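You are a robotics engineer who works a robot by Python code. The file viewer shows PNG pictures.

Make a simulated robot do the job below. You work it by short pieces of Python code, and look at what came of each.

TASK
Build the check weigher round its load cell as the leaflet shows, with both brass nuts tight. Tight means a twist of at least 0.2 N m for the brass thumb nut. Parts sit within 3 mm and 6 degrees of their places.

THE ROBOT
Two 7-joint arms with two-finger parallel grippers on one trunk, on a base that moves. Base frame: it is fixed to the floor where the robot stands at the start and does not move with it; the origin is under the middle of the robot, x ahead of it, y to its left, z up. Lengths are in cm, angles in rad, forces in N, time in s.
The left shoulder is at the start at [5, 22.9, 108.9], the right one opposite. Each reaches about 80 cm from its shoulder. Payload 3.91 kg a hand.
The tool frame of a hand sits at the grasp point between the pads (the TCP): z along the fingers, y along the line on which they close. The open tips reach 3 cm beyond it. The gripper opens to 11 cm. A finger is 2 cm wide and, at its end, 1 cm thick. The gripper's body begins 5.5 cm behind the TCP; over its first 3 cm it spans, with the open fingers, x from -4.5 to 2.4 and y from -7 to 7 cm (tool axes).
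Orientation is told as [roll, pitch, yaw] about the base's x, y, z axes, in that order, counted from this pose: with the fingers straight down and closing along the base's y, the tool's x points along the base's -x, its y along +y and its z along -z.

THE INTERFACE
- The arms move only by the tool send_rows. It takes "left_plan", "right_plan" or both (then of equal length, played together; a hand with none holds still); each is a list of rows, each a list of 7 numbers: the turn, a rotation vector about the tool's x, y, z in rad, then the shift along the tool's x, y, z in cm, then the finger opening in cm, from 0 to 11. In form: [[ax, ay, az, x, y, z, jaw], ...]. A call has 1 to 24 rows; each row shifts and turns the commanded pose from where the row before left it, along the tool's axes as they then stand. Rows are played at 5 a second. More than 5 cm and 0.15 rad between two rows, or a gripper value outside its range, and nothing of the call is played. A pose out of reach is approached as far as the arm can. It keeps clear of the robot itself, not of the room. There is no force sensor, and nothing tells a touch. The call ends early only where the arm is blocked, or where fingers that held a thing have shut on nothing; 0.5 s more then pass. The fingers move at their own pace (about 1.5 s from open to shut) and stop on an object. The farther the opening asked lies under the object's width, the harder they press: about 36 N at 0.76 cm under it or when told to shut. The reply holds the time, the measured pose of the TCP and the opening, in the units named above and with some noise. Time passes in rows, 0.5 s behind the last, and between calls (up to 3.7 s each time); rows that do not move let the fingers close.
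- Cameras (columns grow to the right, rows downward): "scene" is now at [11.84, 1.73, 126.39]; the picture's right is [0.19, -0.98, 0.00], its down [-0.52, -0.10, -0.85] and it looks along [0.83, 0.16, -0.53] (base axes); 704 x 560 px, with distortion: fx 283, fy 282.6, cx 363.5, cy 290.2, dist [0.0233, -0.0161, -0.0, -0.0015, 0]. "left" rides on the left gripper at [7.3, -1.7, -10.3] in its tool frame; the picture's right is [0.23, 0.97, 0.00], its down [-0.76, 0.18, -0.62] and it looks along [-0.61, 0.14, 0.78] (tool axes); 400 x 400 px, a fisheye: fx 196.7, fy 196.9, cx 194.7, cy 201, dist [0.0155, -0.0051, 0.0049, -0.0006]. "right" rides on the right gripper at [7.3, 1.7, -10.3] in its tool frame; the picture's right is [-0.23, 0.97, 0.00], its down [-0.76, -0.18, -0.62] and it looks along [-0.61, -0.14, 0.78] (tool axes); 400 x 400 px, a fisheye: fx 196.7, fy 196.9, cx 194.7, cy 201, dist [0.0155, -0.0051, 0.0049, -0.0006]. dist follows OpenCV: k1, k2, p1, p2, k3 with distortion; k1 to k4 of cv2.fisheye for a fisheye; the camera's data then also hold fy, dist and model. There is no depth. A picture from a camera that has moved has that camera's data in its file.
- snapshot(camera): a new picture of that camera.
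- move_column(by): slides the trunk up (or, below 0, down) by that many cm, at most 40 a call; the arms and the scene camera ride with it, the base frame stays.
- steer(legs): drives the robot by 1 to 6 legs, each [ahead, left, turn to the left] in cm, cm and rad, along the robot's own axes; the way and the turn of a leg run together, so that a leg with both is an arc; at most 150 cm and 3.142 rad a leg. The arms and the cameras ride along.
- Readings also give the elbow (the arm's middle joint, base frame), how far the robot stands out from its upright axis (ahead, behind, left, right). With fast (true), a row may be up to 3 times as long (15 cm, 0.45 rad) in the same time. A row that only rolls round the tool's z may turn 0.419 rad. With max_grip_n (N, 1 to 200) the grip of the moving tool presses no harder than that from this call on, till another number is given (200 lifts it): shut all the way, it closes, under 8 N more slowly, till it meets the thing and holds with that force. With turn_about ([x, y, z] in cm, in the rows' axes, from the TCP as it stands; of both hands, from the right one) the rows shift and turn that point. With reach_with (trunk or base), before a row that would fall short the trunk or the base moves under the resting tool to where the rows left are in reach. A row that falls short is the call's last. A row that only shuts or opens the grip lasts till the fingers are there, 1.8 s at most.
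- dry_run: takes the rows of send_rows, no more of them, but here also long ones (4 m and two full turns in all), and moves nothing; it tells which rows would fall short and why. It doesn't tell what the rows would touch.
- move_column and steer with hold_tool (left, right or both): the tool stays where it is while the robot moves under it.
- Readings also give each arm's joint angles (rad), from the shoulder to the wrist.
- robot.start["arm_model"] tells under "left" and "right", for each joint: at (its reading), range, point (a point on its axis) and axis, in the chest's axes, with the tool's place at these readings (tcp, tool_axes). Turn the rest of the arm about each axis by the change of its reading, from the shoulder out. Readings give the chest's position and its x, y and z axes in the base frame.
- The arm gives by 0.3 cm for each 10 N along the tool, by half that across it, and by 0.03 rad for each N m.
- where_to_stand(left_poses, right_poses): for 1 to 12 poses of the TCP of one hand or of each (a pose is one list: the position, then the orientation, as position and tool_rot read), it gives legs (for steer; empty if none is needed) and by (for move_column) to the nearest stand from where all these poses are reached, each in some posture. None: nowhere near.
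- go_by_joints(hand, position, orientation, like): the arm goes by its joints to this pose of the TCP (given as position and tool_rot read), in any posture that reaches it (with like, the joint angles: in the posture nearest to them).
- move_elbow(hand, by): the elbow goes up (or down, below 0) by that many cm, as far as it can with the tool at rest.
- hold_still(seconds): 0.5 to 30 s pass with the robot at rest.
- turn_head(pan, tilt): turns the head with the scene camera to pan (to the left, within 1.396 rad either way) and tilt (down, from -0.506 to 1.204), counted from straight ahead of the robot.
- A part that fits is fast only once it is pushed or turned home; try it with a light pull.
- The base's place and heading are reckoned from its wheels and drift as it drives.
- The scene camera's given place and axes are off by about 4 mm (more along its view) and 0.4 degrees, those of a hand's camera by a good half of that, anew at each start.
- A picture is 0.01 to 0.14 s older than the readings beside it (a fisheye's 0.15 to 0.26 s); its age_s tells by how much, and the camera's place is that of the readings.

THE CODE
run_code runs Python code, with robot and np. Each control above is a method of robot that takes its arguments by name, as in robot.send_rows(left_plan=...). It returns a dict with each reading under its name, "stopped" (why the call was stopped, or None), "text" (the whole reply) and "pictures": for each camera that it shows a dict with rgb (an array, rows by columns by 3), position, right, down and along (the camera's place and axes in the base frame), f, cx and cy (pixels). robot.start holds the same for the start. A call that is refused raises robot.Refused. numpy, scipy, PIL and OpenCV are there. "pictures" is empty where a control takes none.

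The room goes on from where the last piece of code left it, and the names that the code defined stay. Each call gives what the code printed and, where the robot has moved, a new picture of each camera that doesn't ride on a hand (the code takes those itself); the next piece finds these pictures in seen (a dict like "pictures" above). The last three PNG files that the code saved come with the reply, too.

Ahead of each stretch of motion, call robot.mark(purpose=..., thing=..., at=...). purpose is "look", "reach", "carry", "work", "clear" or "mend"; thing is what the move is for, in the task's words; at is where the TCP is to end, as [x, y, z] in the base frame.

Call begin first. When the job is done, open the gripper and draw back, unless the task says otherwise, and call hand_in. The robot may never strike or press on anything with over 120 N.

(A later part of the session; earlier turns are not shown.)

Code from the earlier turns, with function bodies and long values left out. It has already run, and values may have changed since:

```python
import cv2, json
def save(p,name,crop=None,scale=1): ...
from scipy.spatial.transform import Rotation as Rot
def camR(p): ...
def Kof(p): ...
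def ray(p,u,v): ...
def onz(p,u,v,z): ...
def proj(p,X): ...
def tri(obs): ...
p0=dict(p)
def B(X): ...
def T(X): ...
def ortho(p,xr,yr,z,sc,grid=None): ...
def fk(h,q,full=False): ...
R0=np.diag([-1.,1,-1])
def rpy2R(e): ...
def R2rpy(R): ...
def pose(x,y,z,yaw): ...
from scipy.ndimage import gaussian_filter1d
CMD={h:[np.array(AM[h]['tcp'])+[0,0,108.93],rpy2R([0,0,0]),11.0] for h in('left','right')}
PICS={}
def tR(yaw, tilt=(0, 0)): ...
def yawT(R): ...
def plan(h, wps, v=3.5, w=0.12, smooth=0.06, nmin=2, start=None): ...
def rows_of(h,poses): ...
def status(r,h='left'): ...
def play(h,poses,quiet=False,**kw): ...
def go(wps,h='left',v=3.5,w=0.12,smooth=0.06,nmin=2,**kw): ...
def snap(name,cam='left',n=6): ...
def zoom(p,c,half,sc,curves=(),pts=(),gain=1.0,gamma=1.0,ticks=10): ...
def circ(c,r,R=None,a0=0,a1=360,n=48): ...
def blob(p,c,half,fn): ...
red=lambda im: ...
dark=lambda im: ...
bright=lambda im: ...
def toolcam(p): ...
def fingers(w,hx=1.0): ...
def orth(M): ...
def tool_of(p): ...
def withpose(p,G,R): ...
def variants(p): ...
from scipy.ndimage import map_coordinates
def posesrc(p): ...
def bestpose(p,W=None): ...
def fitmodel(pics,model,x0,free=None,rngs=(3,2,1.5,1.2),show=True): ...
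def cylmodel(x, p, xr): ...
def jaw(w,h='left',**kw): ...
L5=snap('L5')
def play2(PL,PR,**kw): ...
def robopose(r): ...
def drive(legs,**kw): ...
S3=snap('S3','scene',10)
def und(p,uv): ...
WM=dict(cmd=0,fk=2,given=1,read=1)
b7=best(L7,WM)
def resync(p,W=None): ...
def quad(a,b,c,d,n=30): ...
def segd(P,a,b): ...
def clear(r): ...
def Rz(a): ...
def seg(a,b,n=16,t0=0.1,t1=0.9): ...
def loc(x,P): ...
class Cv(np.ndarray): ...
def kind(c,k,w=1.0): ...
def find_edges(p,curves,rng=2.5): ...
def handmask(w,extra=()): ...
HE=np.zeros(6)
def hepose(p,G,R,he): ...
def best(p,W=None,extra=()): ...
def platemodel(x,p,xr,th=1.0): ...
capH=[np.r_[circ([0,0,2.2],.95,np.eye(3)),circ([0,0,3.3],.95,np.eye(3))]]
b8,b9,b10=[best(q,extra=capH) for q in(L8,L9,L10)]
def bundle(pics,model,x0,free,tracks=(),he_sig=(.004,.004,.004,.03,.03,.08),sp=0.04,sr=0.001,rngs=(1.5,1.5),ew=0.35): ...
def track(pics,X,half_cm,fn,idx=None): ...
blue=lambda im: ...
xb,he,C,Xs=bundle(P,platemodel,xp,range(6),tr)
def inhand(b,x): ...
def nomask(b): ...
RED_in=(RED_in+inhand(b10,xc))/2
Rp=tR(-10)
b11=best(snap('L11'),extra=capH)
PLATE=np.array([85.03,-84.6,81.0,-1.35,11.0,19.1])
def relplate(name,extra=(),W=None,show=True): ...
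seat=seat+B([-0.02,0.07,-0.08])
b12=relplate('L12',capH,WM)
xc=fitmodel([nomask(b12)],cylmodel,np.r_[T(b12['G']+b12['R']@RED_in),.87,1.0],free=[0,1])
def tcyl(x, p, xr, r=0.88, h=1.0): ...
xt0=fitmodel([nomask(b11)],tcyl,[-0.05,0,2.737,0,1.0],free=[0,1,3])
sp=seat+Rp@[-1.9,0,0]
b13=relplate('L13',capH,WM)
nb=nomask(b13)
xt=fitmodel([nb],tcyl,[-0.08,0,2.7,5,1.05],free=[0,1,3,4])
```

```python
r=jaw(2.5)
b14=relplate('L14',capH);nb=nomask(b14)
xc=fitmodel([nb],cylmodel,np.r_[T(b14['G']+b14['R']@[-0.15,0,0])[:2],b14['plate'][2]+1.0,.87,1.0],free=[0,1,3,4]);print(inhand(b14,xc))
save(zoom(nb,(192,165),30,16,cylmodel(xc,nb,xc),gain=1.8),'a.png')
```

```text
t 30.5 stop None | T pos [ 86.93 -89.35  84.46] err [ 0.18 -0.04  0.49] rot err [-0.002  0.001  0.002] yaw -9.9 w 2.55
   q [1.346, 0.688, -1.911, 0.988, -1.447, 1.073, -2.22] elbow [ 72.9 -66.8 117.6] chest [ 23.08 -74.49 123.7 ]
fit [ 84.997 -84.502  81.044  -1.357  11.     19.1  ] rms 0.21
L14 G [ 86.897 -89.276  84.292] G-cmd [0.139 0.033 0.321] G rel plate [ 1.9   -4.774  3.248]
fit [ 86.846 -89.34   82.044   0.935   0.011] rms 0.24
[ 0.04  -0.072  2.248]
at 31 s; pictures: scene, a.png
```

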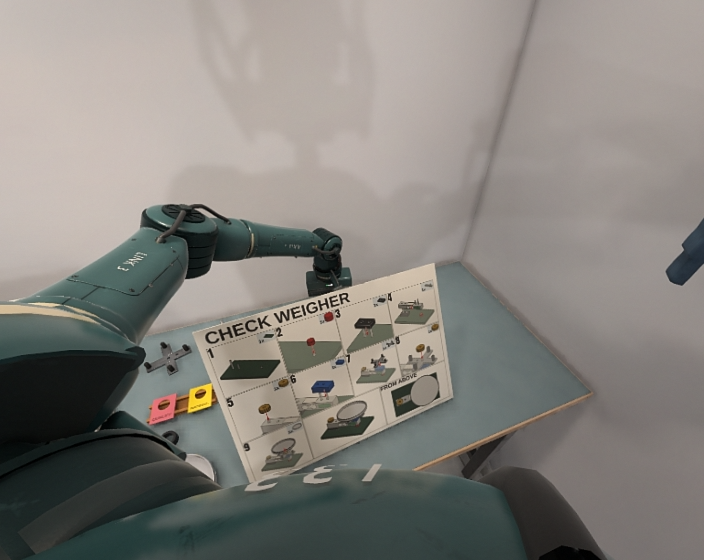

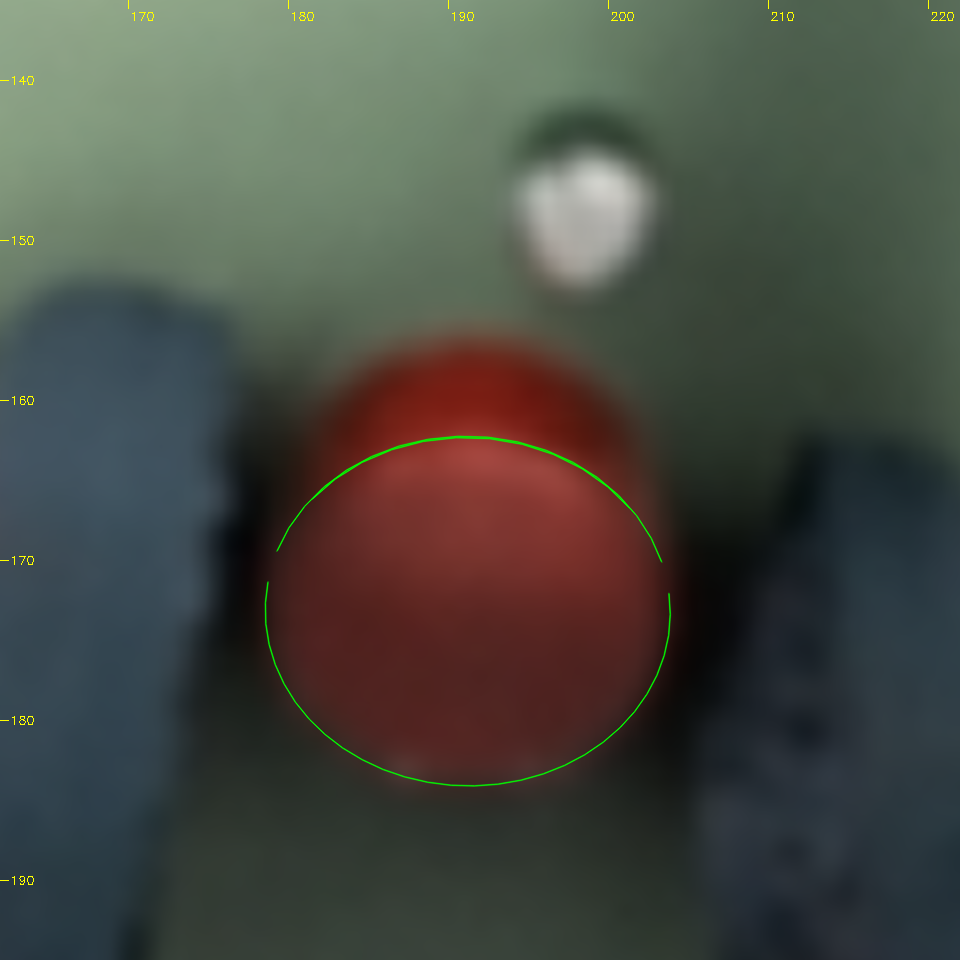

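```python
def inplate(b):
    xx=b.get('plate')
    if xx is None: xx=fitmodel([b],platemodel,PLATE,free=range(4),rngs=(3,2,1.5,1.5),show=False)
    R=Rz(PLATE[3]-xx[3]);q=hepose(b,B(PLATE[:3])+R@(b['G']-B(xx[:3])),R@b['R'],HE);q['plate']=PLATE.copy();return q
def pinbase(x,p,xr):
    d=T(p['position'])-xr[:3];a=np.degrees(np.arctan2(d[1],d[0]));return [circ(B(x[:3]),x[3],a0=a-55,a1=a+55,n=14)]
c14=nomask(inplate(b14))
xc=fitmodel([c14],cylmodel,[86.88,-89.43,82.05,.9,1.05],free=[0,1,3,4],rngs=(1.5,1.2,1));print(inhand(c14,xc))
for b in(b9,b10,b13,b14):
    c=nomask(inplate(b));uv=track([c],B([84.92,-89.02,81.6]),.5,blue)[0][1]
    u,v=uv;col=map_coordinates(c['f32'].sum(-1),[np.arange(v-10,v,0.05),np.full(200,u+0.1)],order=3)
    g=np.gradient(col);k=np.argmin(col);k0=np.argmin(g[max(0,k-50):k])+max(0,k-50);ve=v-10+k0*0.05
    print('blob',uv,T(onz(c,*uv,81.6)),'base edge',ve,T(onz(c,u+.1,ve,81)))
save(zoom(c14,(192,165),30,16,cylmodel(xc,c14,xc)+[circ(B([84.9,-89.02,81]),.33),circ(B([84.9,-89.02,81.45]),.33),circ(B([84.9,-89.02,81.75]),.2)],gain=1.8),'a.png')
r=jaw(0,max_grip_n=25)
b15=relplate('L15',capH,WM);c15=nomask(inplate(b15))
xc2=fitmodel([c15],cylmodel,xc,free=[0,1],rngs=(1.5,1.2,1));print(inhand(c15,xc2))
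```

```text
fit [ 86.852 -89.44   82.05    0.928   0.96 ] rms 0.20
[ 0.067 -0.079  2.198]
blob [185.919 125.859] [ 85.002 -88.984  81.6  ] base edge 122.15901349445568 [ 84.632 -88.976  81.   ]
blob [192.271 151.556] [ 84.967 -89.017  81.6  ] base edge 146.3057993377946 [ 84.677 -89.029  81.   ]
blob [199.19  147.119] [ 84.863 -89.019  81.6  ] base edge 141.56929602713407 [ 84.671 -89.013  81.   ]
blob [198.45  148.288] [ 85.    -89.022  81.6  ] base edge 141.68827839526526 [ 84.728 -89.022  81.   ]
t 31.7 stop None | T pos [ 86.91 -89.36  84.46] err [ 0.15 -0.05  0.49] rot err [-0.002 -0.004  0.004] yaw -9.8 w 1.7
   q [1.347, 0.689, -1.913, 0.995, -1.452, 1.07, -2.213] elbow [ 73.2 -66.7 118. ] chest [ 22.98 -74.5  123.88]
fit [ 84.946 -84.574  81.276  -1.404  11.     19.1  ] rms 0.20
L15 G [ 86.813 -89.36   84.526] G-cmd [ 0.055 -0.051  0.555] G rel plate [ 1.867 -4.786  3.25 ]
fit [ 86.86  -89.352  82.05    0.928   0.96 ] rms 0.22
[0.055 0.026 2.2  ]
at 32 s; pictures: scene, a.png
```

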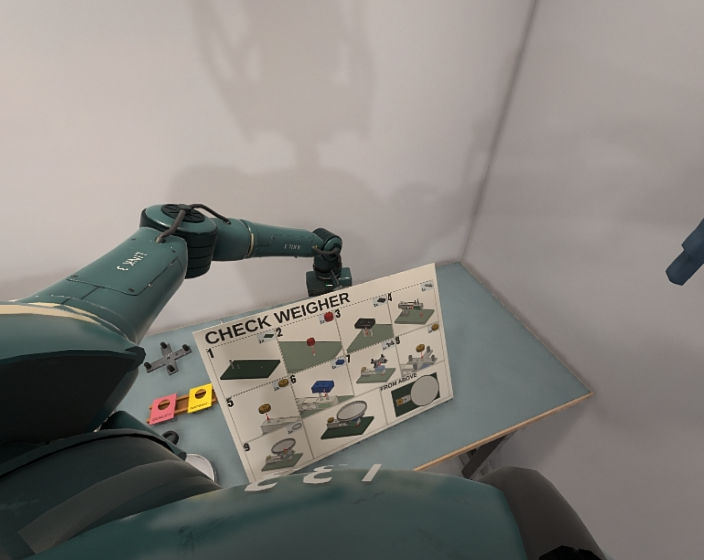

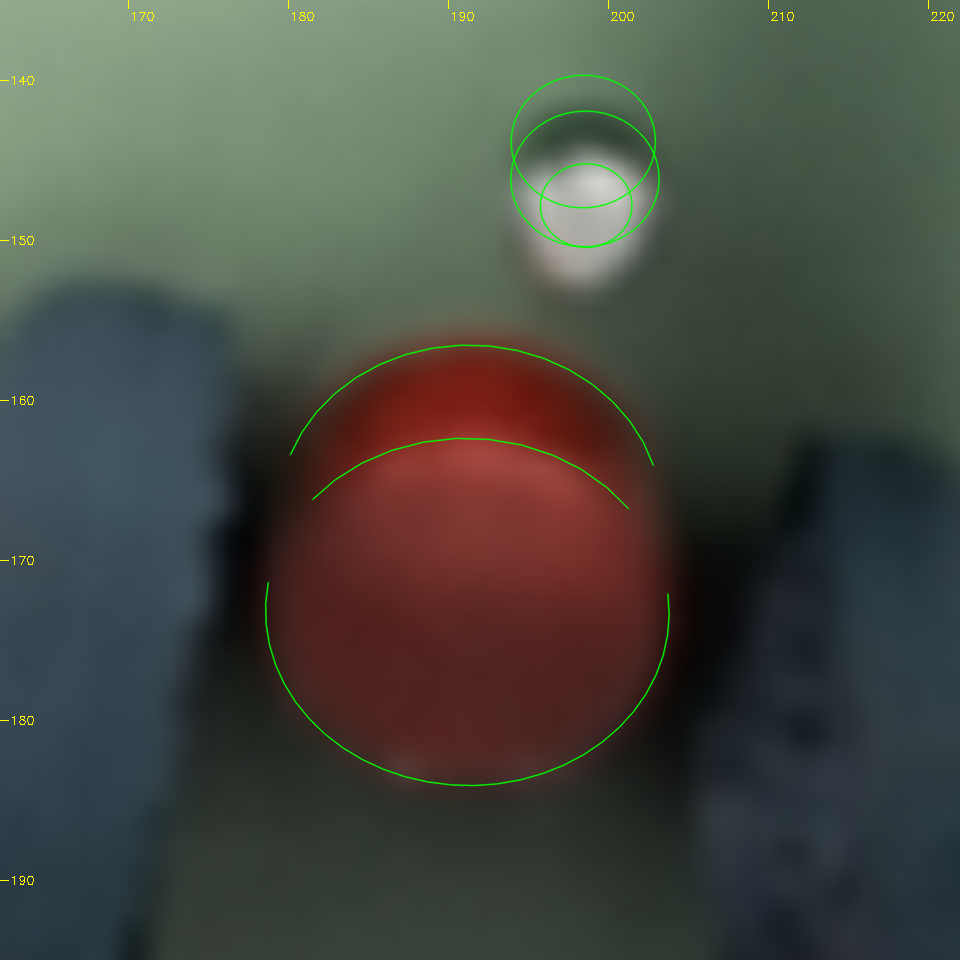

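```python
RED_in=inhand(c15,xc2)
c0=CMD['left'][0].copy();d=B([84.97-86.86,-89.02+89.352,0])
r=go([(c0+[0,0,1.65],None,None),(c0+d+[0,0,1.65],None,None)],v=0.9)
b16=relplate('L16',capH,WM);c16=nomask(inplate(b16))
xt=fitmodel([c16],tcyl,[0.05,0,2.7,0,1.0],free=[0,1,3])
print('cap top',T(c16['G']+c16['R']@RED_in),'cmd',T(CMD['left'][0]))
for n in('L9','L10','L11','L12','L13','L14','L15','L16'):
    print(n,[(k,T(G-PICS[n]['cmd'][0]).round(2).tolist()) for k,(G,R) in posesrc(PICS[n]).items() if k!='cmd'])
print(seen['scene']['position'],snap('S4','scene')['position'])
```

```text
t 33.2 stop None | T pos [ 84.87 -89.05  85.64] err [ 0.   -0.07  0.02] rot err [-0.001 -0.004  0.002] yaw -9.9 w 1.7
   q [1.389, 0.749, -1.93, 1.155, -1.499, 1.073, -2.107] elbow [ 73.6 -64.8 118.7] chest [ 23.01 -74.48 123.89]
fit [ 84.755 -84.527  81.23   -1.319  11.     19.1  ] rms 0.17
L16 G [ 84.77  -88.985  85.688] G-cmd [-0.098 -0.008  0.066] G rel plate [ 0.015 -4.458  4.457]
fit [ 0.103 -0.031  2.7    1.101  1.   ] rms 0.28
cap top [ 85.    -89.026  83.257] cmd [ 84.868 -88.977  85.621]
L9 [('fk', [-0.02, 0.01, 0.17]), ('given', [0.02, 0.02, 0.02]), ('read', [-0.01, -0.01, 0.03])]
L10 [('fk', [0.01, 0.03, 0.17]), ('given', [0.05, 0.03, -0.03]), ('read', [-0.12, -0.01, 0.09])]
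L11 [('fk', [0.14, 0.04, 0.29]), ('given', [0.1, -0.05, 0.19]), ('read', [0.05, 0.03, 0.14])]
L12 [('fk', [0.12, 0.05, 0.59]), ('given', [0.08, -0.02, 0.59]), ('read', [0.16, 0.18, 0.64])]
L13 [('fk', [0.03, -0.02, 0.43]), ('given', [0.01, -0.07, 0.67]), ('read', [-0.05, -0.07, 0.69])]
L14 [('fk', [0.21, 0.05, 0.43]), ('given', [0.23, 0.14, 0.57]), ('read', [0.18, -0.04, 0.49])]
L15 [('fk', [0.02, -0.01, 0.58]), ('given', [0.04, -0.12, 0.56]), ('read', [0.15, -0.05, 0.49])]
L16 [('fk', [-0.14, -0.02, 0.12]), ('given', [-0.1, 0.08, 0.01]), ('read', [0.0, -0.07, 0.02])]
[ 79.48 -32.81 139.58] [ 79.58 -32.77 139.56]
at 33 s; pictures: scene
```

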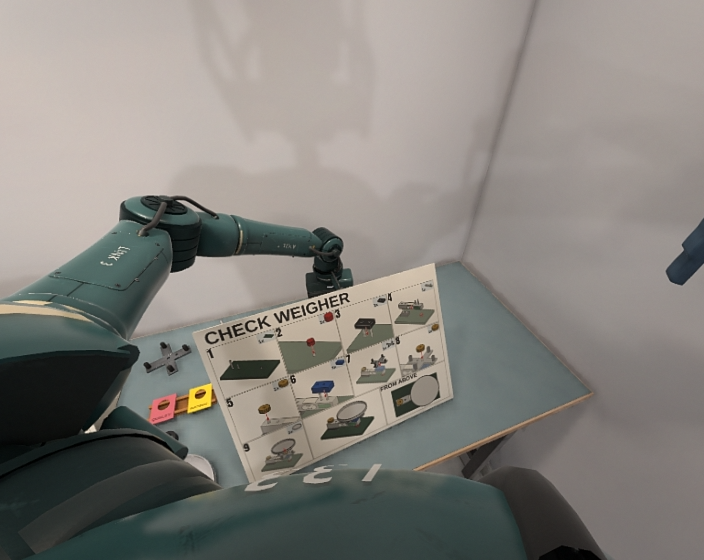

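```python
b17=relplate('L17',capH,WM);print(PICS['L16']['position'],PICS['L17']['position'],PICS['L16']['age_s'],PICS['L17']['age_s'])
print(np.abs(PICS['L16']['f32']-PICS['L17']['f32']).mean())
b11=best(PICS['L11'],WM,capH)
for n,b in(('10',b10),('11',b11),('12',b12),('13',b13),('14',best(PICS['L14'],WM)),('15',b15),('16',b16),('17',b17)):
    o=[]
    for X,h,fn in((B([80.1,-99.3,81]),2.8,red),(B([88,-98.5,81]),2.6,dark),(Xs[4],.45,dark),(Xs[1],.45,bright)):
        t=track([b],X,h,fn);o.append(T(onz(b,*t[0][1],X[2]))[:2].round(2).tolist() if t else None)
    print(n,o)
save(zoom(b17,(240,160),(125,85),5,platemodel(b17['plate'],b17,b17['plate']),ticks=20,gain=1.3),'a.png')
```

```text
fit [ 84.754 -84.528  81.232  -1.315  11.     19.1  ] rms 0.17
L17 G [ 84.77  -88.985  85.688] G-cmd [-0.098 -0.008  0.066] G rel plate [ 0.016 -4.457  4.456]
[117.68  -8.48  95.82] [117.68  -8.48  95.82] 0.196 0.196
2.2967594
10 [[80.13, -99.27], [87.78, -98.33], [90.51, -71.35], [85.07, -79.81]]
11 [[80.22, -99.17], [88.0, -98.37], [90.44, -71.38], [85.2, -79.68]]
12 [[80.2, -99.09], [89.38, -98.94], [90.48, -71.27], [85.2, -79.6]]
13 [[80.13, -99.18], [87.8, -98.22], [90.58, -71.02], [85.14, -79.63]]
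14 [[80.31, -99.18], [88.0, -98.18], [90.52, -71.26], [85.28, -79.51]]
15 [[80.17, -99.31], [87.9, -98.32], [90.5, -71.34], [85.22, -79.54]]
16 [[79.89, -99.28], [87.79, -98.5], [90.19, -71.59], [84.96, -79.51]]
17 [[79.89, -99.28], [87.78, -98.5], [90.2, -71.59], [84.96, -79.51]]
at 33 s; pictures: a.png
```

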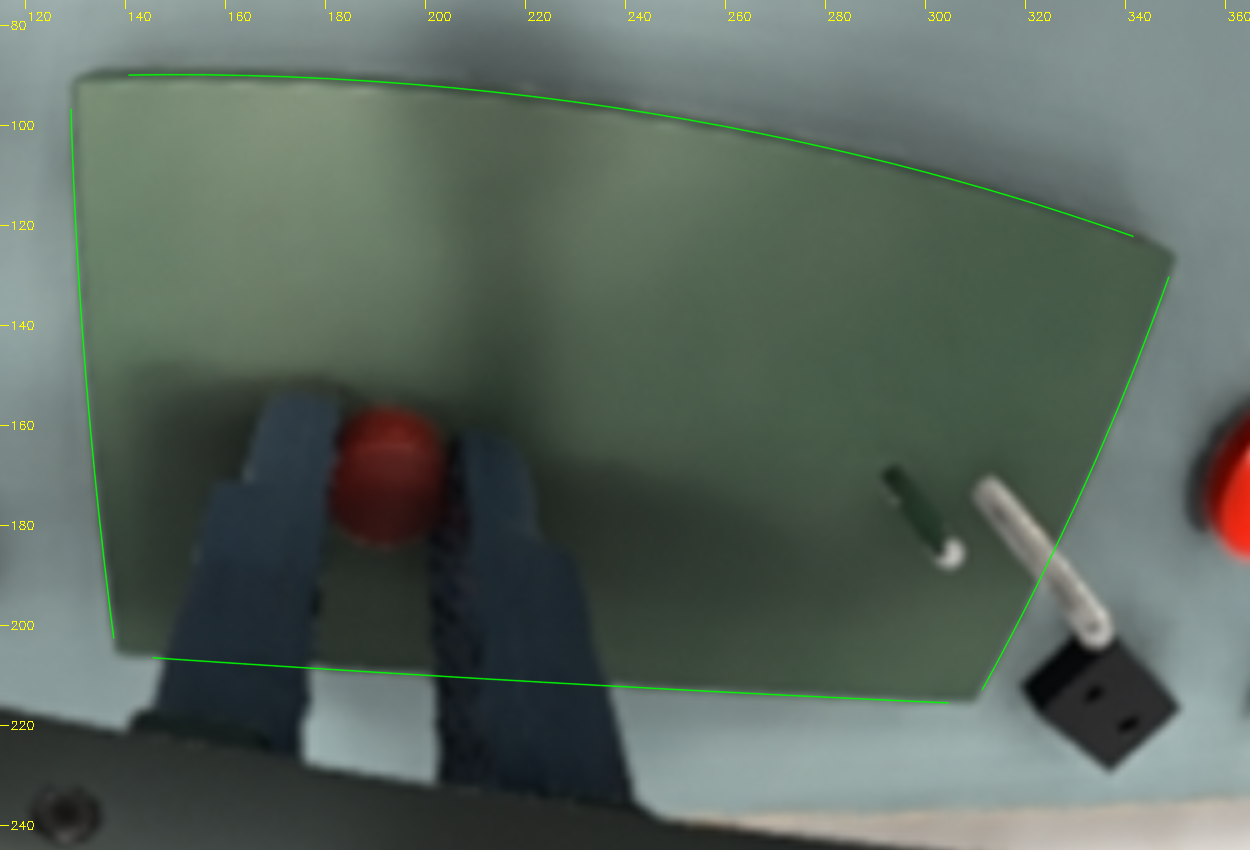

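```python
r=robot.hold_still(seconds=0.6);status(r)
b18=relplate('L18',capH,WM);c18=nomask(inplate(b18))
print('cap top',T(c18['G']+c18['R']@RED_in),'cmd',T(CMD['left'][0]))
print([(k,T(G-CMD['left'][0]).round(2).tolist(),T(Rot.from_matrix(R@CMD['left'][1].T).as_rotvec()).round(4).tolist()) for k,(G,R) in posesrc(PICS['L18']).items() if k!='cmd'])
for b in (b8,b15,b18): fitmodel([b],platemodel,np.r_[PLATE[:4],11,19],free=range(5),rngs=(3,2,1.5,1.5))
fitmodel([b8,b15,b18],platemodel,np.r_[PLATE[:4],11,19],rngs=(3,2,1.5,1.5))
```

```text
t 33.8 stop None | T pos [ 84.89 -89.04  85.64] err [ 0.02 -0.06  0.02] rot err [-0.    -0.002  0.002] yaw -9.9 w 1.7
   q [1.389, 0.749, -1.93, 1.154, -1.497, 1.073, -2.108] elbow [ 73.6 -64.8 118.7] chest [ 23.01 -74.48 123.89]
fit [ 84.948 -84.522  81.212  -1.287  11.     19.1  ] rms 0.19
L18 G [ 84.784 -88.983  85.687] G-cmd [-0.083 -0.006  0.066] G rel plate [-0.163 -4.461  4.475]
cap top [ 84.817 -89.029  83.275] cmd [ 84.868 -88.977  85.621]
[('fk', [-0.14, -0.02, 0.12], [-0.0023, -0.0016, 0.0021]), ('given', [-0.08, 0.08, 0.01], [-0.0015, -0.0037, -0.0018]), ('read', [0.02, -0.06, 0.02], [-0.0003, -0.002, 0.0015])]
fit [ 84.853 -84.585  81.426  -1.375  10.866  19.   ] rms 0.11
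fit [ 84.934 -84.599  81.336  -1.374  10.99   19.   ] rms 0.17
fit [ 84.901 -84.546  81.294  -1.301  10.918  19.   ] rms 0.18
fit [ 84.909 -84.58   81.326  -1.389  10.938  18.996] rms 0.27
at 34 s; pictures: scene
```

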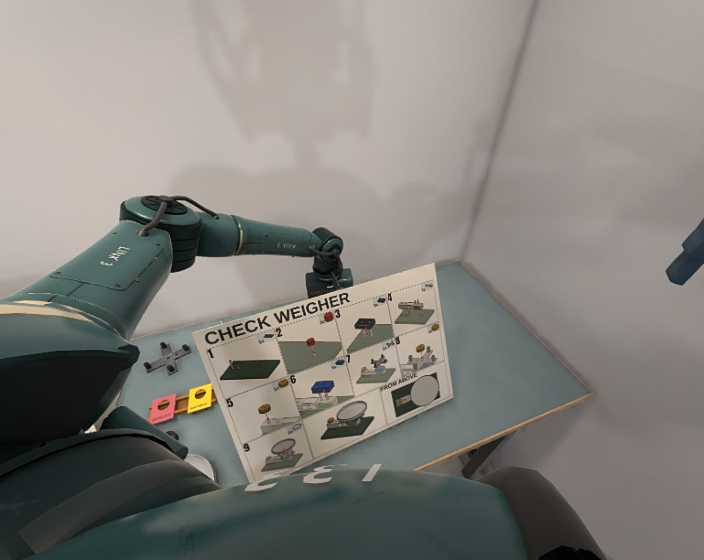

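```python
HE=np.array([0,0,0,0.105,-0.022,-0.19])
PLATE=np.array([84.81,-84.58,81.52,-1.38,10.94,19.0])
def go(wps,h='left',v=3.5,w=0.12,smooth=0.06,nmin=2,rest=2,**kw):
    P=plan(h,wps,v,w,smooth,nmin);return play(h,P+[P[-1]]*rest,**kw)
def PL_(X): return Rz(PLATE[3]).T@(T(X)-PLATE[:3])
cc={n:nomask(inplate(best(PICS[n],WM,capH))) for n in('L8','L9','L10','L11','L12','L13','L14','L15','L18')}
for n in('L9','L10','L13','L14','L15'):
    c=cc[n];uv=track([c],loc(PLATE,[0,-4.45,0.65]),.5,blue)[0][1]
    u,v=uv;col=map_coordinates(c['f32'].sum(-1),[np.arange(v-10,v,0.05),np.full(200,u+0.1)],order=3)
    g=np.gradient(col);k=np.argmin(col);k0=np.argmin(g[max(0,k-50):k])+max(0,k-50);ve=v-10+k0*0.05
    print(n,'blob',PL_(onz(c,*uv,PLATE[2]+.6)),'base edge',PL_(onz(c,u+.1,ve,PLATE[2])))
xc2=fitmodel([cc['L15']],cylmodel,np.r_[T(cc['L15']['G']+cc['L15']['R']@[0.06,0,0])[:2],PLATE[2]+1.0,.9,1.0],free=[0,1,3],rngs=(1.5,1.2,1));RED_in=inhand(cc['L15'],xc2);print('in hand',RED_in)
print('cap now',PL_(cc['L18']['G']+cc['L18']['R']@RED_in),'first try',PL_(cc['L12']['G']+cc['L12']['R']@[-0.05,0,2.24]),'tips',PL_(cc['L15']['G']))
def rodmodel(x,p,xr):  # plate-frame x,y,r,z0,z1
    c=PL_(p['position'])[:2]-xr[:2];n=np.array([-c[1],c[0]])/np.linalg.norm(c)
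    return [loc(PLATE,seg(np.r_[x[:2]+sg*n*x[2],x[3]],np.r_[x[:2]+sg*n*x[2],x[4]],20,0,1)) for sg in(1,-1)]
xs=fitmodel([cc[n] for n in('L8','L9','L10','L12','L14','L15','L18')],rodmodel,[0,7.0,.3,.3,3.0],free=[0,1,2])
for n in('L9','L10','L15','L18'): fitmodel([cc[n]],rodmodel,[0,7.0,.3,.3,3.0],free=[0,2])
D,e=tri([(cc[n],*track([cc[n]],loc(PLATE,[0,4.8,2.6]),.45,bright)[0][1]) for n in cc]);print('dowel',PL_(D),e)
c=cc['L15']
cv=[circ(loc(PLATE,[0,y,z]),rr) for y,z,rr in((-4.5,0,.3),(-4.5,.7,.3),(7,0,.3),(7,4.2,.3),(4.8,0,.25),(4.8,2.6,.25))]
save(np.hstack([zoom(c,(197,160),(20,35),12,cv,gain=1.6),zoom(c,proj(c,loc(PLATE,[0,6,2]))[0],(35,35),12,cv,gain=1.6)]),'a.png')
```

```text
L9 blob [ 0.074 -4.358  0.6  ] base edge [-0.293 -4.359  0.   ]
L10 blob [ 0.04  -4.394  0.6  ] base edge [-0.246 -4.413  0.   ]
L13 blob [-0.066 -4.399  0.6  ] base edge [-0.255 -4.397  0.   ]
L14 blob [ 0.073 -4.397  0.6  ] base edge [-0.195 -4.404  0.   ]
L15 blob [ 0.017 -4.386  0.6  ] base edge [-0.215 -4.389  0.   ]
fit [ 86.66  -89.311  82.52    0.919   1.   ] rms 0.21
in hand [ 0.167 -0.002  1.989]
cap now [-0.077 -4.412  2.219] first try [ 0.228 -4.407  1.   ] tips [ 2.121 -4.705  2.989]
fit [0.272 7.482 0.329 0.3   3.   ] rms 0.31
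fit [20.047  7.    17.861  0.3    3.   ] rms 0.00
fit [-0.044  7.     0.311  0.3    3.   ] rms 0.15
fit [-0.125  7.     0.171  0.3    3.   ] rms 0.07
fit [-0.022  7.     0.32   0.3    3.   ] rms 0.15
dowel [-0.047  4.757  2.71 ] [array([0.3, 0. ]), array([-0.7, -0.1]), array([-0.3,  0.2]), array([-0.1,  0.2]), array([-0.2,  0.4]), array([ 0.2, -0.1]), array([ 0.3, -0.3]), array([ 0.5, -0.4]), array([0.1, 0. ])]
at 34 s; pictures: a.png
```

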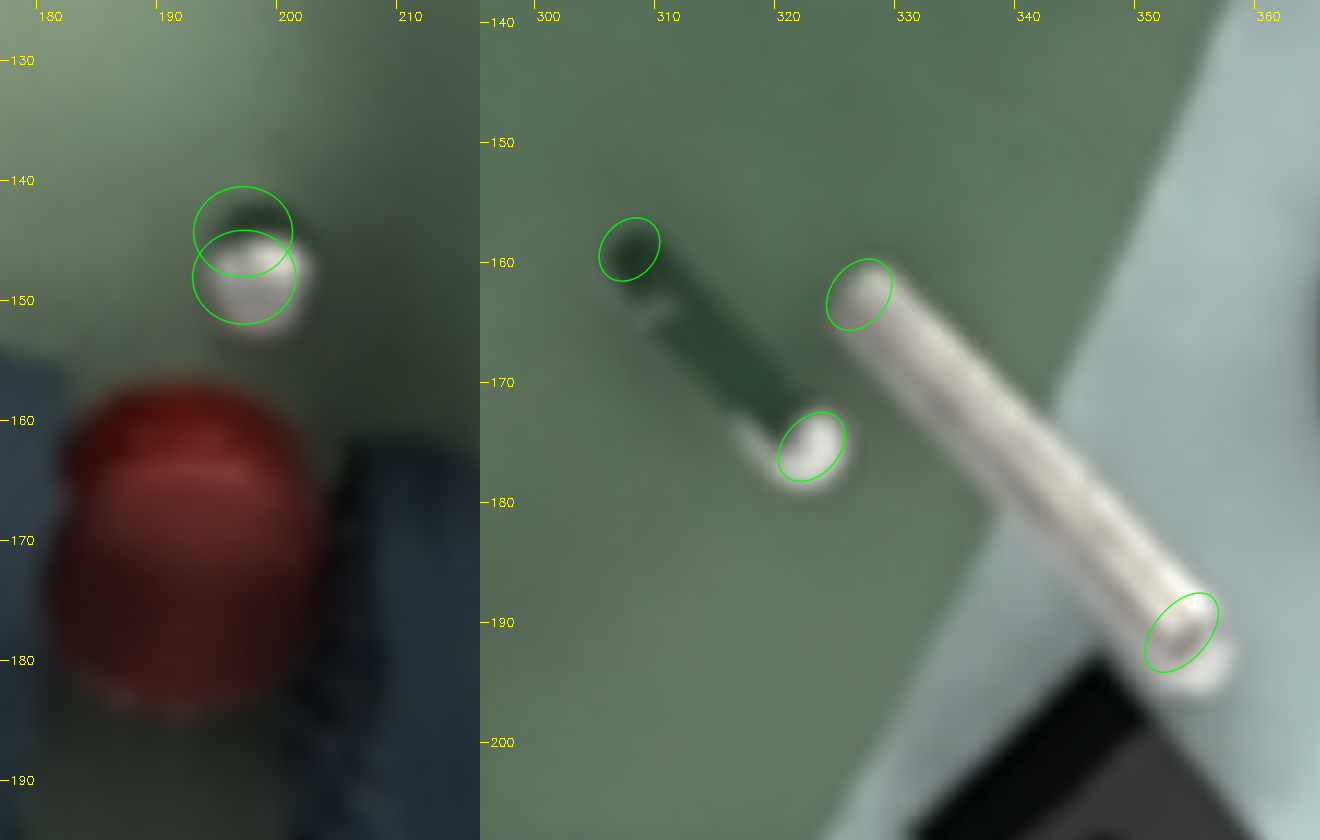

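```python
def PV(d): return B(Rz(PLATE[3])@np.array(d,float))
def relplate(name,extra=(),W=WM,show=False,mask=None):
    b=best(snap(name),W,extra=extra)
    if mask is not None: addmask(b,mask)
    xx=fitmodel([b],platemodel,PLATE,free=range(4),rngs=(3,2,1.5,1.5),show=show);b['plate']=xx;c=inplate(b);c['raw']=b
    print(name,'plate',xx[:4],'G-cmd',T(b['G']-CMD['left'][0]),'| G in plate',PL_(c['G']),'vis-cmd',T(c['G']-CMD['left'][0]));return c
robot.mark(purpose='work',thing='red stop',at=list(loc(PLATE,[0.2,-4.4,3])))
c0=CMD['left'][0]+PV([0.09,0.01,0])
r=go([(c0-[0,0,0.3],None,None),(c0-[0,0,0.95],None,None)],v=0.3)
c=relplate('L19',capH);print('cap',PL_(c['G']+c['R']@RED_in))
xt=fitmodel([nomask(c)],tcyl,[0.17,0,2.49,0,1.0],free=[0,1,3])
save(zoom(c,(192,168),25,16,tcyl(xt,c,xt),gain=1.8),'a.png')
```

```text
t 35.3 stop None | T pos [ 85.   -89.01  84.81] err [ 0.05 -0.04  0.14] rot err [-0.001 -0.005  0.002] yaw -9.9 w 1.7
   q [1.368, 0.738, -1.929, 1.131, -1.499, 1.058, -2.117] elbow [ 73.4 -65.2 118.5] chest [ 23.03 -74.48 123.89]
L19 plate [ 84.784 -84.583  81.484  -1.273] G-cmd [-0.077 -0.005  0.073] | G in plate [ 0.194 -4.388  3.26 ] vis-cmd [-0.06  -0.003  0.109]
cap [ 0.036 -4.367  1.271]
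fit [ 0.203 -0.039  2.49  -0.682  1.   ] rms 0.28
at 35 s; pictures: scene, a.png
```

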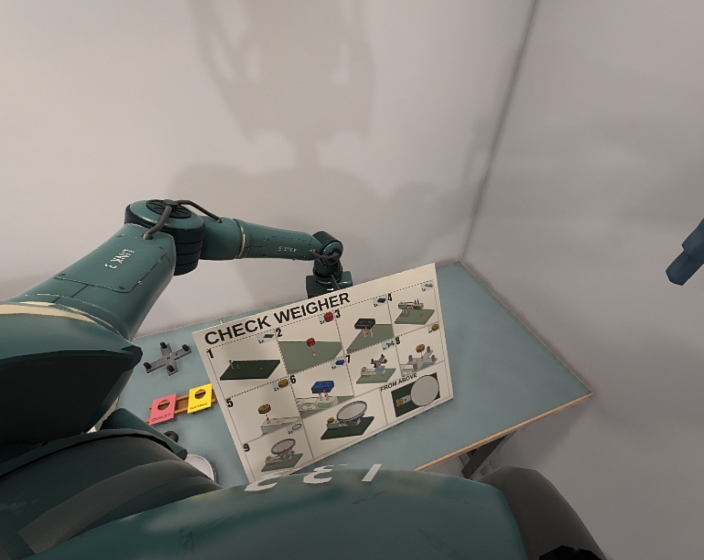

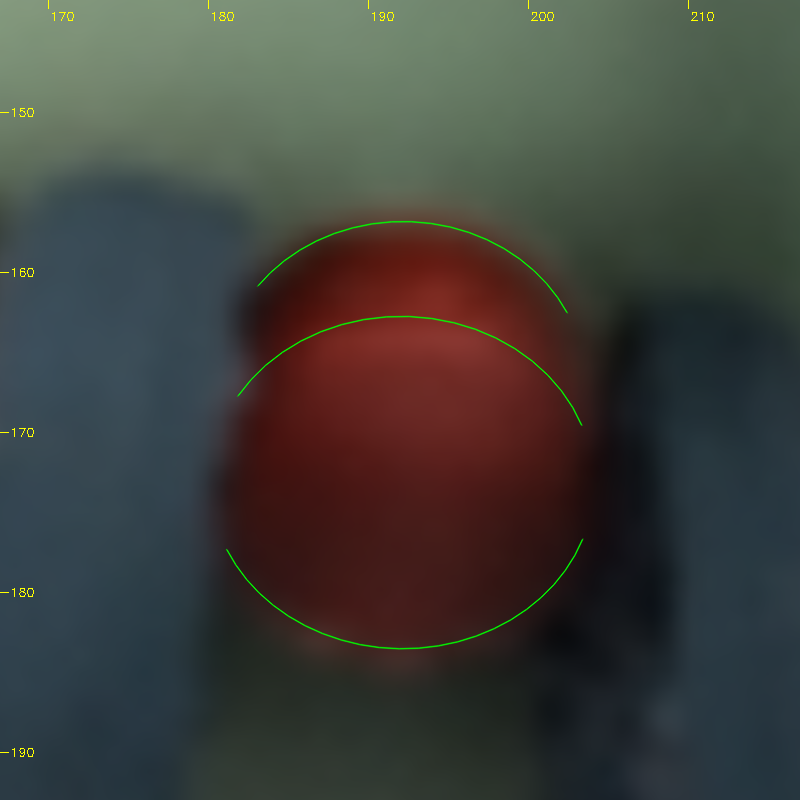

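```python
c0=CMD['left'][0].copy()+PV([0,-0.02,0])
r=go([(c0-[0,0,0.75],None,None)],v=0.3)
c=relplate('L20',capH);print('cap',PL_(c['G']+c['R']@RED_in))
xt=fitmodel([nomask(c)],tcyl,[0.17,0,2.49,0,1.0],free=[0,1,3]);A=zoom(c,(192,168),22,14,tcyl(xt,c,xt),gain=1.8)
r=go([(c0,None,None)],v=0.4)
c=relplate('L21',capH);print('cap',PL_(c['G']+c['R']@RED_in))
xt=fitmodel([nomask(c)],tcyl,[0.17,0,2.49,0,1.0],free=[0,1,3])
save(np.hstack([A,zoom(c,(192,168),22,14,tcyl(xt,c,xt),gain=1.8)]),'a.png')
```

```text
t 36.6 stop None | T pos [ 85.03 -88.94  84.55] err [0.08 0.05 0.63] rot err [-0.    -0.001  0.003] yaw -9.9 w 1.7
   q [1.358, 0.73, -1.925, 1.108, -1.492, 1.058, -2.129] elbow [ 73.1 -65.4 117.9] chest [ 22.91 -74.49 123.72]
L20 plate [ 84.856 -84.499  81.447  -1.233] G-cmd [0.05  0.084 0.529] | G in plate [ 0.246 -4.402  3.003] vis-cmd [-0.008  0.003  0.602]
cap [ 0.083 -4.378  1.015]
fit [ 0.199 -0.041  2.49  -0.978  1.   ] rms 0.30
t 37.7 stop None | T pos [ 85.03 -88.93  84.55] err [ 0.07  0.05 -0.12] rot err [-0.003 -0.005  0.003] yaw -9.9 w 1.7
   q [1.363, 0.737, -1.927, 1.124, -1.501, 1.054, -2.121] elbow [ 72.9 -65.4 117.9] chest [ 23.2  -74.61 123.78]
L21 plate [ 84.938 -84.527  81.465  -1.271] G-cmd [ 0.114  0.069 -0.184] | G in plate [ 0.231 -4.389  3.021] vis-cmd [-0.022  0.016 -0.13 ]
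cap [ 0.076 -4.369  1.032]
fit [ 0.203 -0.039  2.49  -1.064  1.   ] rms 0.29
at 38 s; pictures: scene, a.png
```

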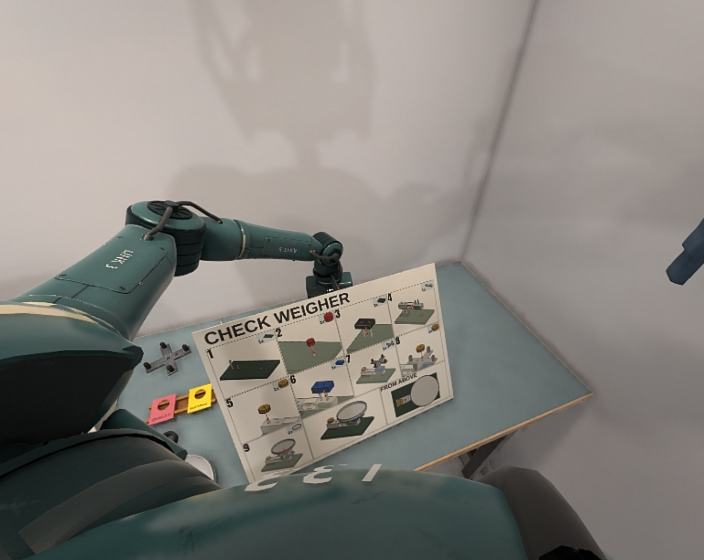

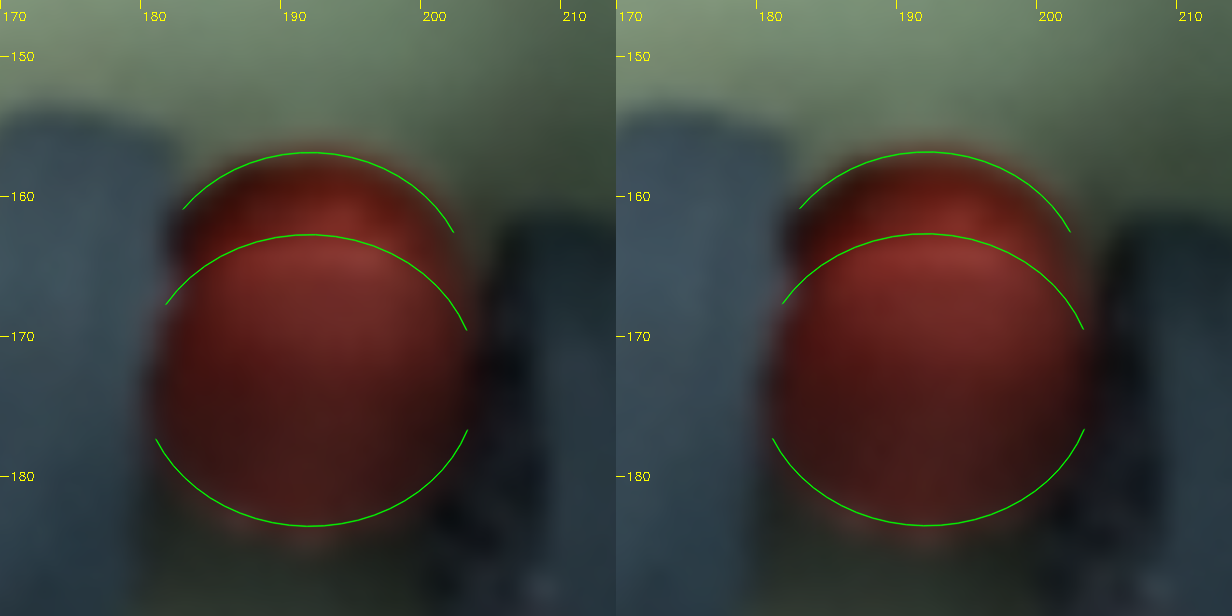

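```python
def vline(obs):
    A=[];b=[]
    for p,u,v in obs:
        d=T(ray(p,u,v))[:2];n=np.array([-d[1],d[0]])/np.linalg.norm(d);A.append(n);b.append(n@T(p['position'])[:2])
    return np.linalg.lstsq(np.array(A),np.array(b),rcond=None)[0]
def darkcol(p,v,u0,u1):
    row=gaussian_filter1d(p['rgb'][v-1:v+2].astype(float).sum((0,2)),1.0);return u0+np.argmin(row[u0:u1])
o=[(p0,darkcol(p0,v,u-8,u+8),v) for u,v in((520,20),(508,80),(497,140))]+[(S3,darkcol(S3,v,u-8,u+8),v) for u,v in((530,30),(510,100),(488,175))]
print([x[1:] for x in o],vline(o))
def boxcurves(G,R,lo,hi):
    c=np.array([[x,y,z] for z in(lo[2],hi[2]) for x,y in((lo[0],lo[1]),(hi[0],lo[1]),(hi[0],hi[1]),(lo[0],hi[1]))])@R.T+G
    return [c[[0,1,2,3,0,4,5,6,7,4]],c[[1,5]],c[[2,6]],c[[3,7]]]
A=zoom(S3,(240,80),(70,80),5,boxcurves(b7['G'],b7['R'],(-4.5,-5.6,-12.5),(2.4,5.6,-5.5)),ticks=50)
Bm=zoom(p0,(634,180),(70,80),5,boxcurves(np.array([52.52,-23.25,111.14]),R0,(-4.5,-5.6,-12.5),(2.4,5.6,-5.5)),ticks=50)
save(np.hstack([A,Bm]),'a.png')
def boxmodel(x,p,xr,holes=(),sides=True):  # X,Y,Ztop,yaw,W(x),L(y),H
    w,l,h=x[4]/2,x[5]/2,x[6];c=Rz(xr[3]).T@(T(p['position'])-xr[:3]);out=[]
    for a,b,nrm,d in(([-w,-l],[-w,l],[-1,0],xr[4]/2),([w,l],[w,-l],[1,0],xr[4]/2),([-w,l],[w,l],[0,1],xr[5]/2),([-w,-l],[w,-l],[0,-1],xr[5]/2)):
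        o=c[:2]@nrm-d;wpx=o/np.hypot(o,c[2])**2*197*xr[6]
        if wpx<0.3: out.append(loc(x,seg(a+[0],b+[0],14,.12,.88)))
        else:
            out.append(loc(x,seg(a+[-h],b+[-h],14,.12,.88)))
            if wpx>3.5: out.append(loc(x,seg(a+[0],b+[0],14,.12,.88)))
    return out
V=[cc[n] for n in('L8','L9','L10','L18')]
xk=fitmodel(V,boxmodel,[90.85,-70.3,81.25,-28,2.6,4.6,1.2],free=[0,1,3],rngs=(3,2))
xk=fitmodel(V,boxmodel,xk,rngs=(2,1.5,1.2))
for y in(1.1,-1.2):
    t=track(V[1:],loc(xk,[0,y,0]),.5,dark);print([ (Rz(xk[3]).T@(T(onz(V[1:][i],*uv,xk[2]))-xk[:3])).round(2) for i,uv in t])
save(np.hstack([zoom(c,proj(c,B(xk[:3]))[0],18,12,boxmodel(xk,c,xk),gain=3) for c in V[1:]]),'b.png')
save(np.hstack([ortho(c,(87.5,94),(-73.5,-67),xk[2],65)*3.0 for c in V[1:]]).clip(0,255),'c.png')
```

```text
[(np.int64(521), 20), (np.int64(509), 80), (np.int64(496), 140), (np.int64(527), 30), (np.int64(507), 100), (np.int64(487), 175)] [  96.899 -138.676]
fit [ 90.952 -70.147  81.25  -27.706   2.6     4.6     1.2  ] rms 0.46
fit [ 90.876 -70.242  81.311 -27.863   2.671   4.495   1.028] rms 0.17
[array([-0.05,  0.96,  0.  ]), array([-0.03,  1.  ,  0.  ]), array([0.03, 0.99, 0.  ])]
[array([-0.05, -1.32,  0.  ]), array([-0.  , -1.28,  0.  ]), array([-0.13, -2.28,  0.  ])]
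at 38 s; pictures: a.png, b.png, c.png
```

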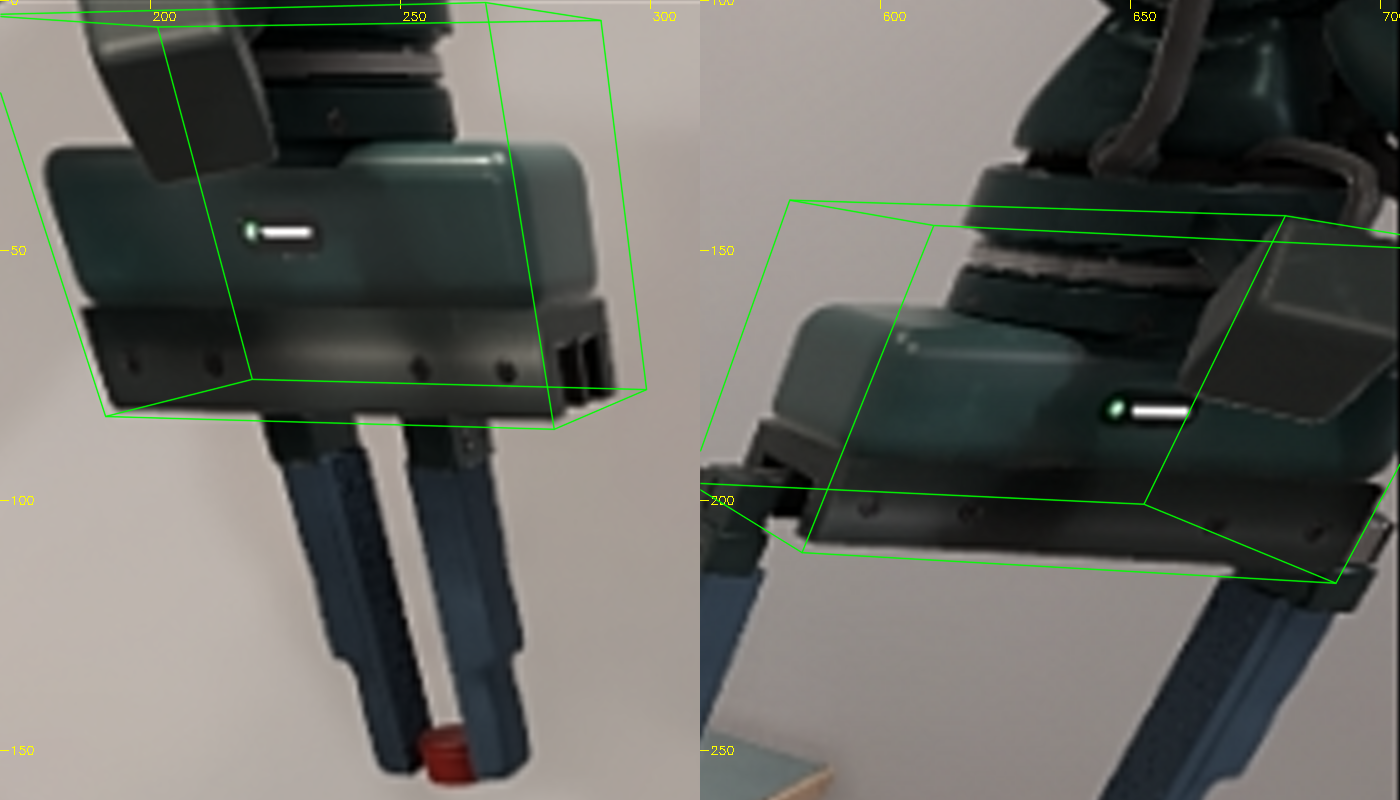

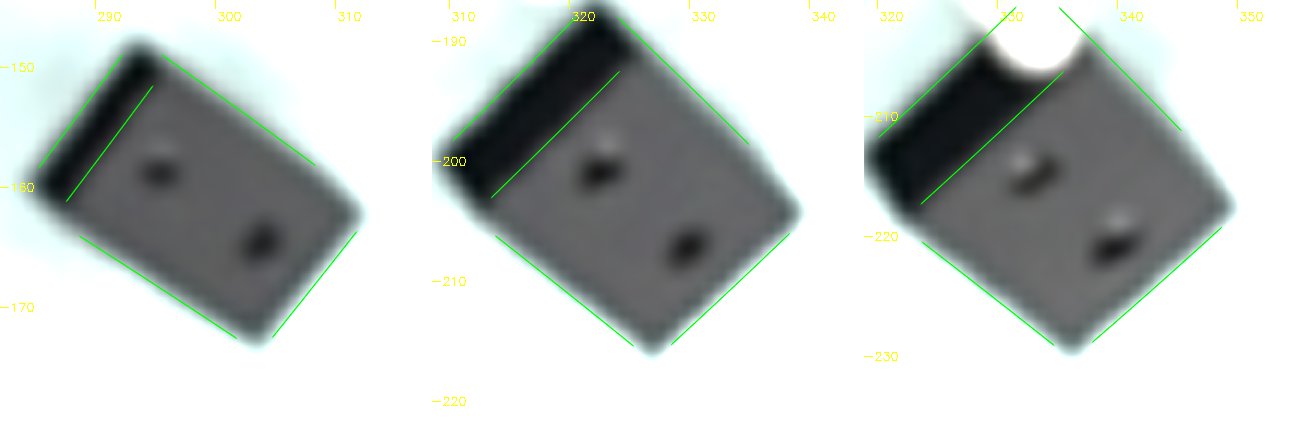

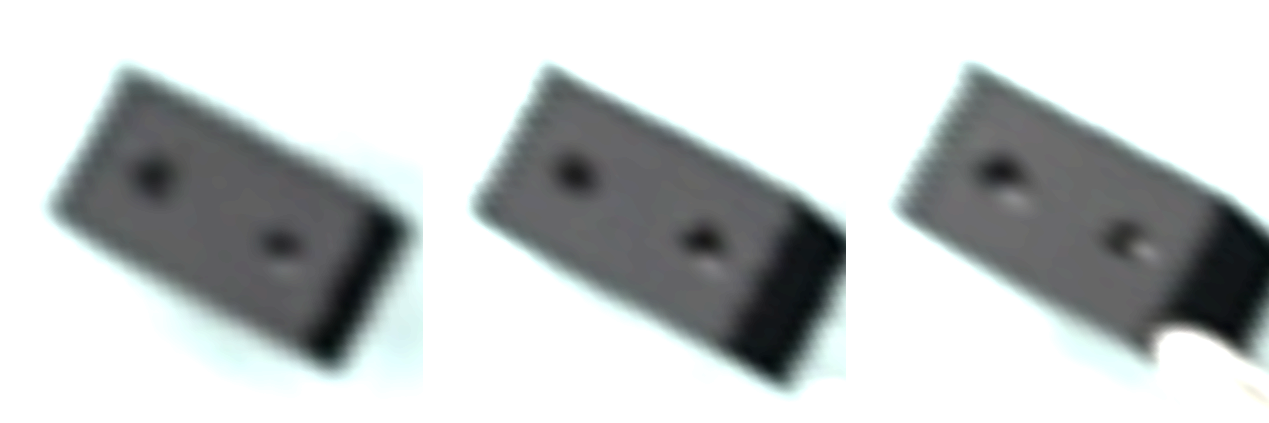

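```python
def Ry(a): return Rot.from_euler('y',np.radians(a)).as_matrix()
def tcp_for(tip,R): return np.array(tip)-R@[0,0,3]
def addmask(b,hulls):
    m=np.zeros((400,400),np.uint8)
    for P in hulls: cv2.fillConvexPoly(m,cv2.convexHull(np.round(proj(b,P)).astype(np.int32)),1)
    b['mask']=b['mask']|cv2.dilate(m,np.ones((5,5),np.uint8))
def boxpts(x,lo,hi):
    return loc(x,[[a,b,c] for a in np.linspace(lo[0],hi[0],4) for b in np.linspace(lo[1],hi[1],6) for c in(lo[2],hi[2])])
MASK=[boxpts(PLATE,(-.4,6.6,0),(.4,7.4,4.8)),boxpts(PLATE,(-.3,4.5,0),(.3,5.1,2.8))]
robot.mark(purpose='clear',thing='red stop',at=list(CMD['left'][0]+[0,0,5]))
r=jaw(2.8,quiet=True)
Rk=tR(-27.8)@Ry(-10);gk=tcp_for(B([90.88,-70.24,80.6]),Rk)
robot.mark(purpose='reach',thing='black spacer',at=list(gk))
c0=CMD['left'][0]
r=go([(c0+[0,0,4],None,4.0),(B([86,-83,92]),tR(-18)@Ry(-5),5.5),(np.r_[gk[:2]-B([1,1,0])[:2],92],Rk,6.4),(gk+[0,0,2.2],Rk,6.4)],v=3);clear(r)
c22=relplate('L22',mask=MASK);b22=c22['raw']
xk2=fitmodel([b22],boxmodel,xk,free=[0,1,3],rngs=(4,3,2));xk2=fitmodel([b22],boxmodel,xk2,free=[0,1,3,4,5,6])
save(b22,'a.png',scale=3);save(zoom(b22,proj(b22,B(xk2[:3]))[0],(45,35),13,boxmodel(xk2,b22,xk2),gain=2.2),'b.png')
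```

```text
t 41.6 stop None | T pos [ 90.38 -69.99  85.82] err [-0.04  0.01  0.07] rot err [ 0.002 -0.     0.007] yaw -27.4 w 6.36
   q [1.452, 1.258, -2.068, 1.419, -1.62, 0.81, -2.606] elbow [ 71.1 -49.5 121.6] chest [ 23.16 -74.59 123.74]
   axis distance {'leaf': (np.float64(19.2), np.float64(15.5)), 'call': (np.float64(21.6), np.float64(19.7))}
L22 plate [ 84.786 -84.577  81.472  -1.514] G-cmd [-0.    -0.021 -0.032] | G in plate [ 5.246 14.702  4.251] vis-cmd [-0.011 -0.011  0.017]
fit [ 90.82  -70.08   81.311 -27.863   2.671   4.495   1.028] rms 0.30
fit [ 90.843 -70.093  81.311 -27.855   2.734   4.513   1.061] rms 0.14
at 42 s; pictures: scene, a.png, b.png
```

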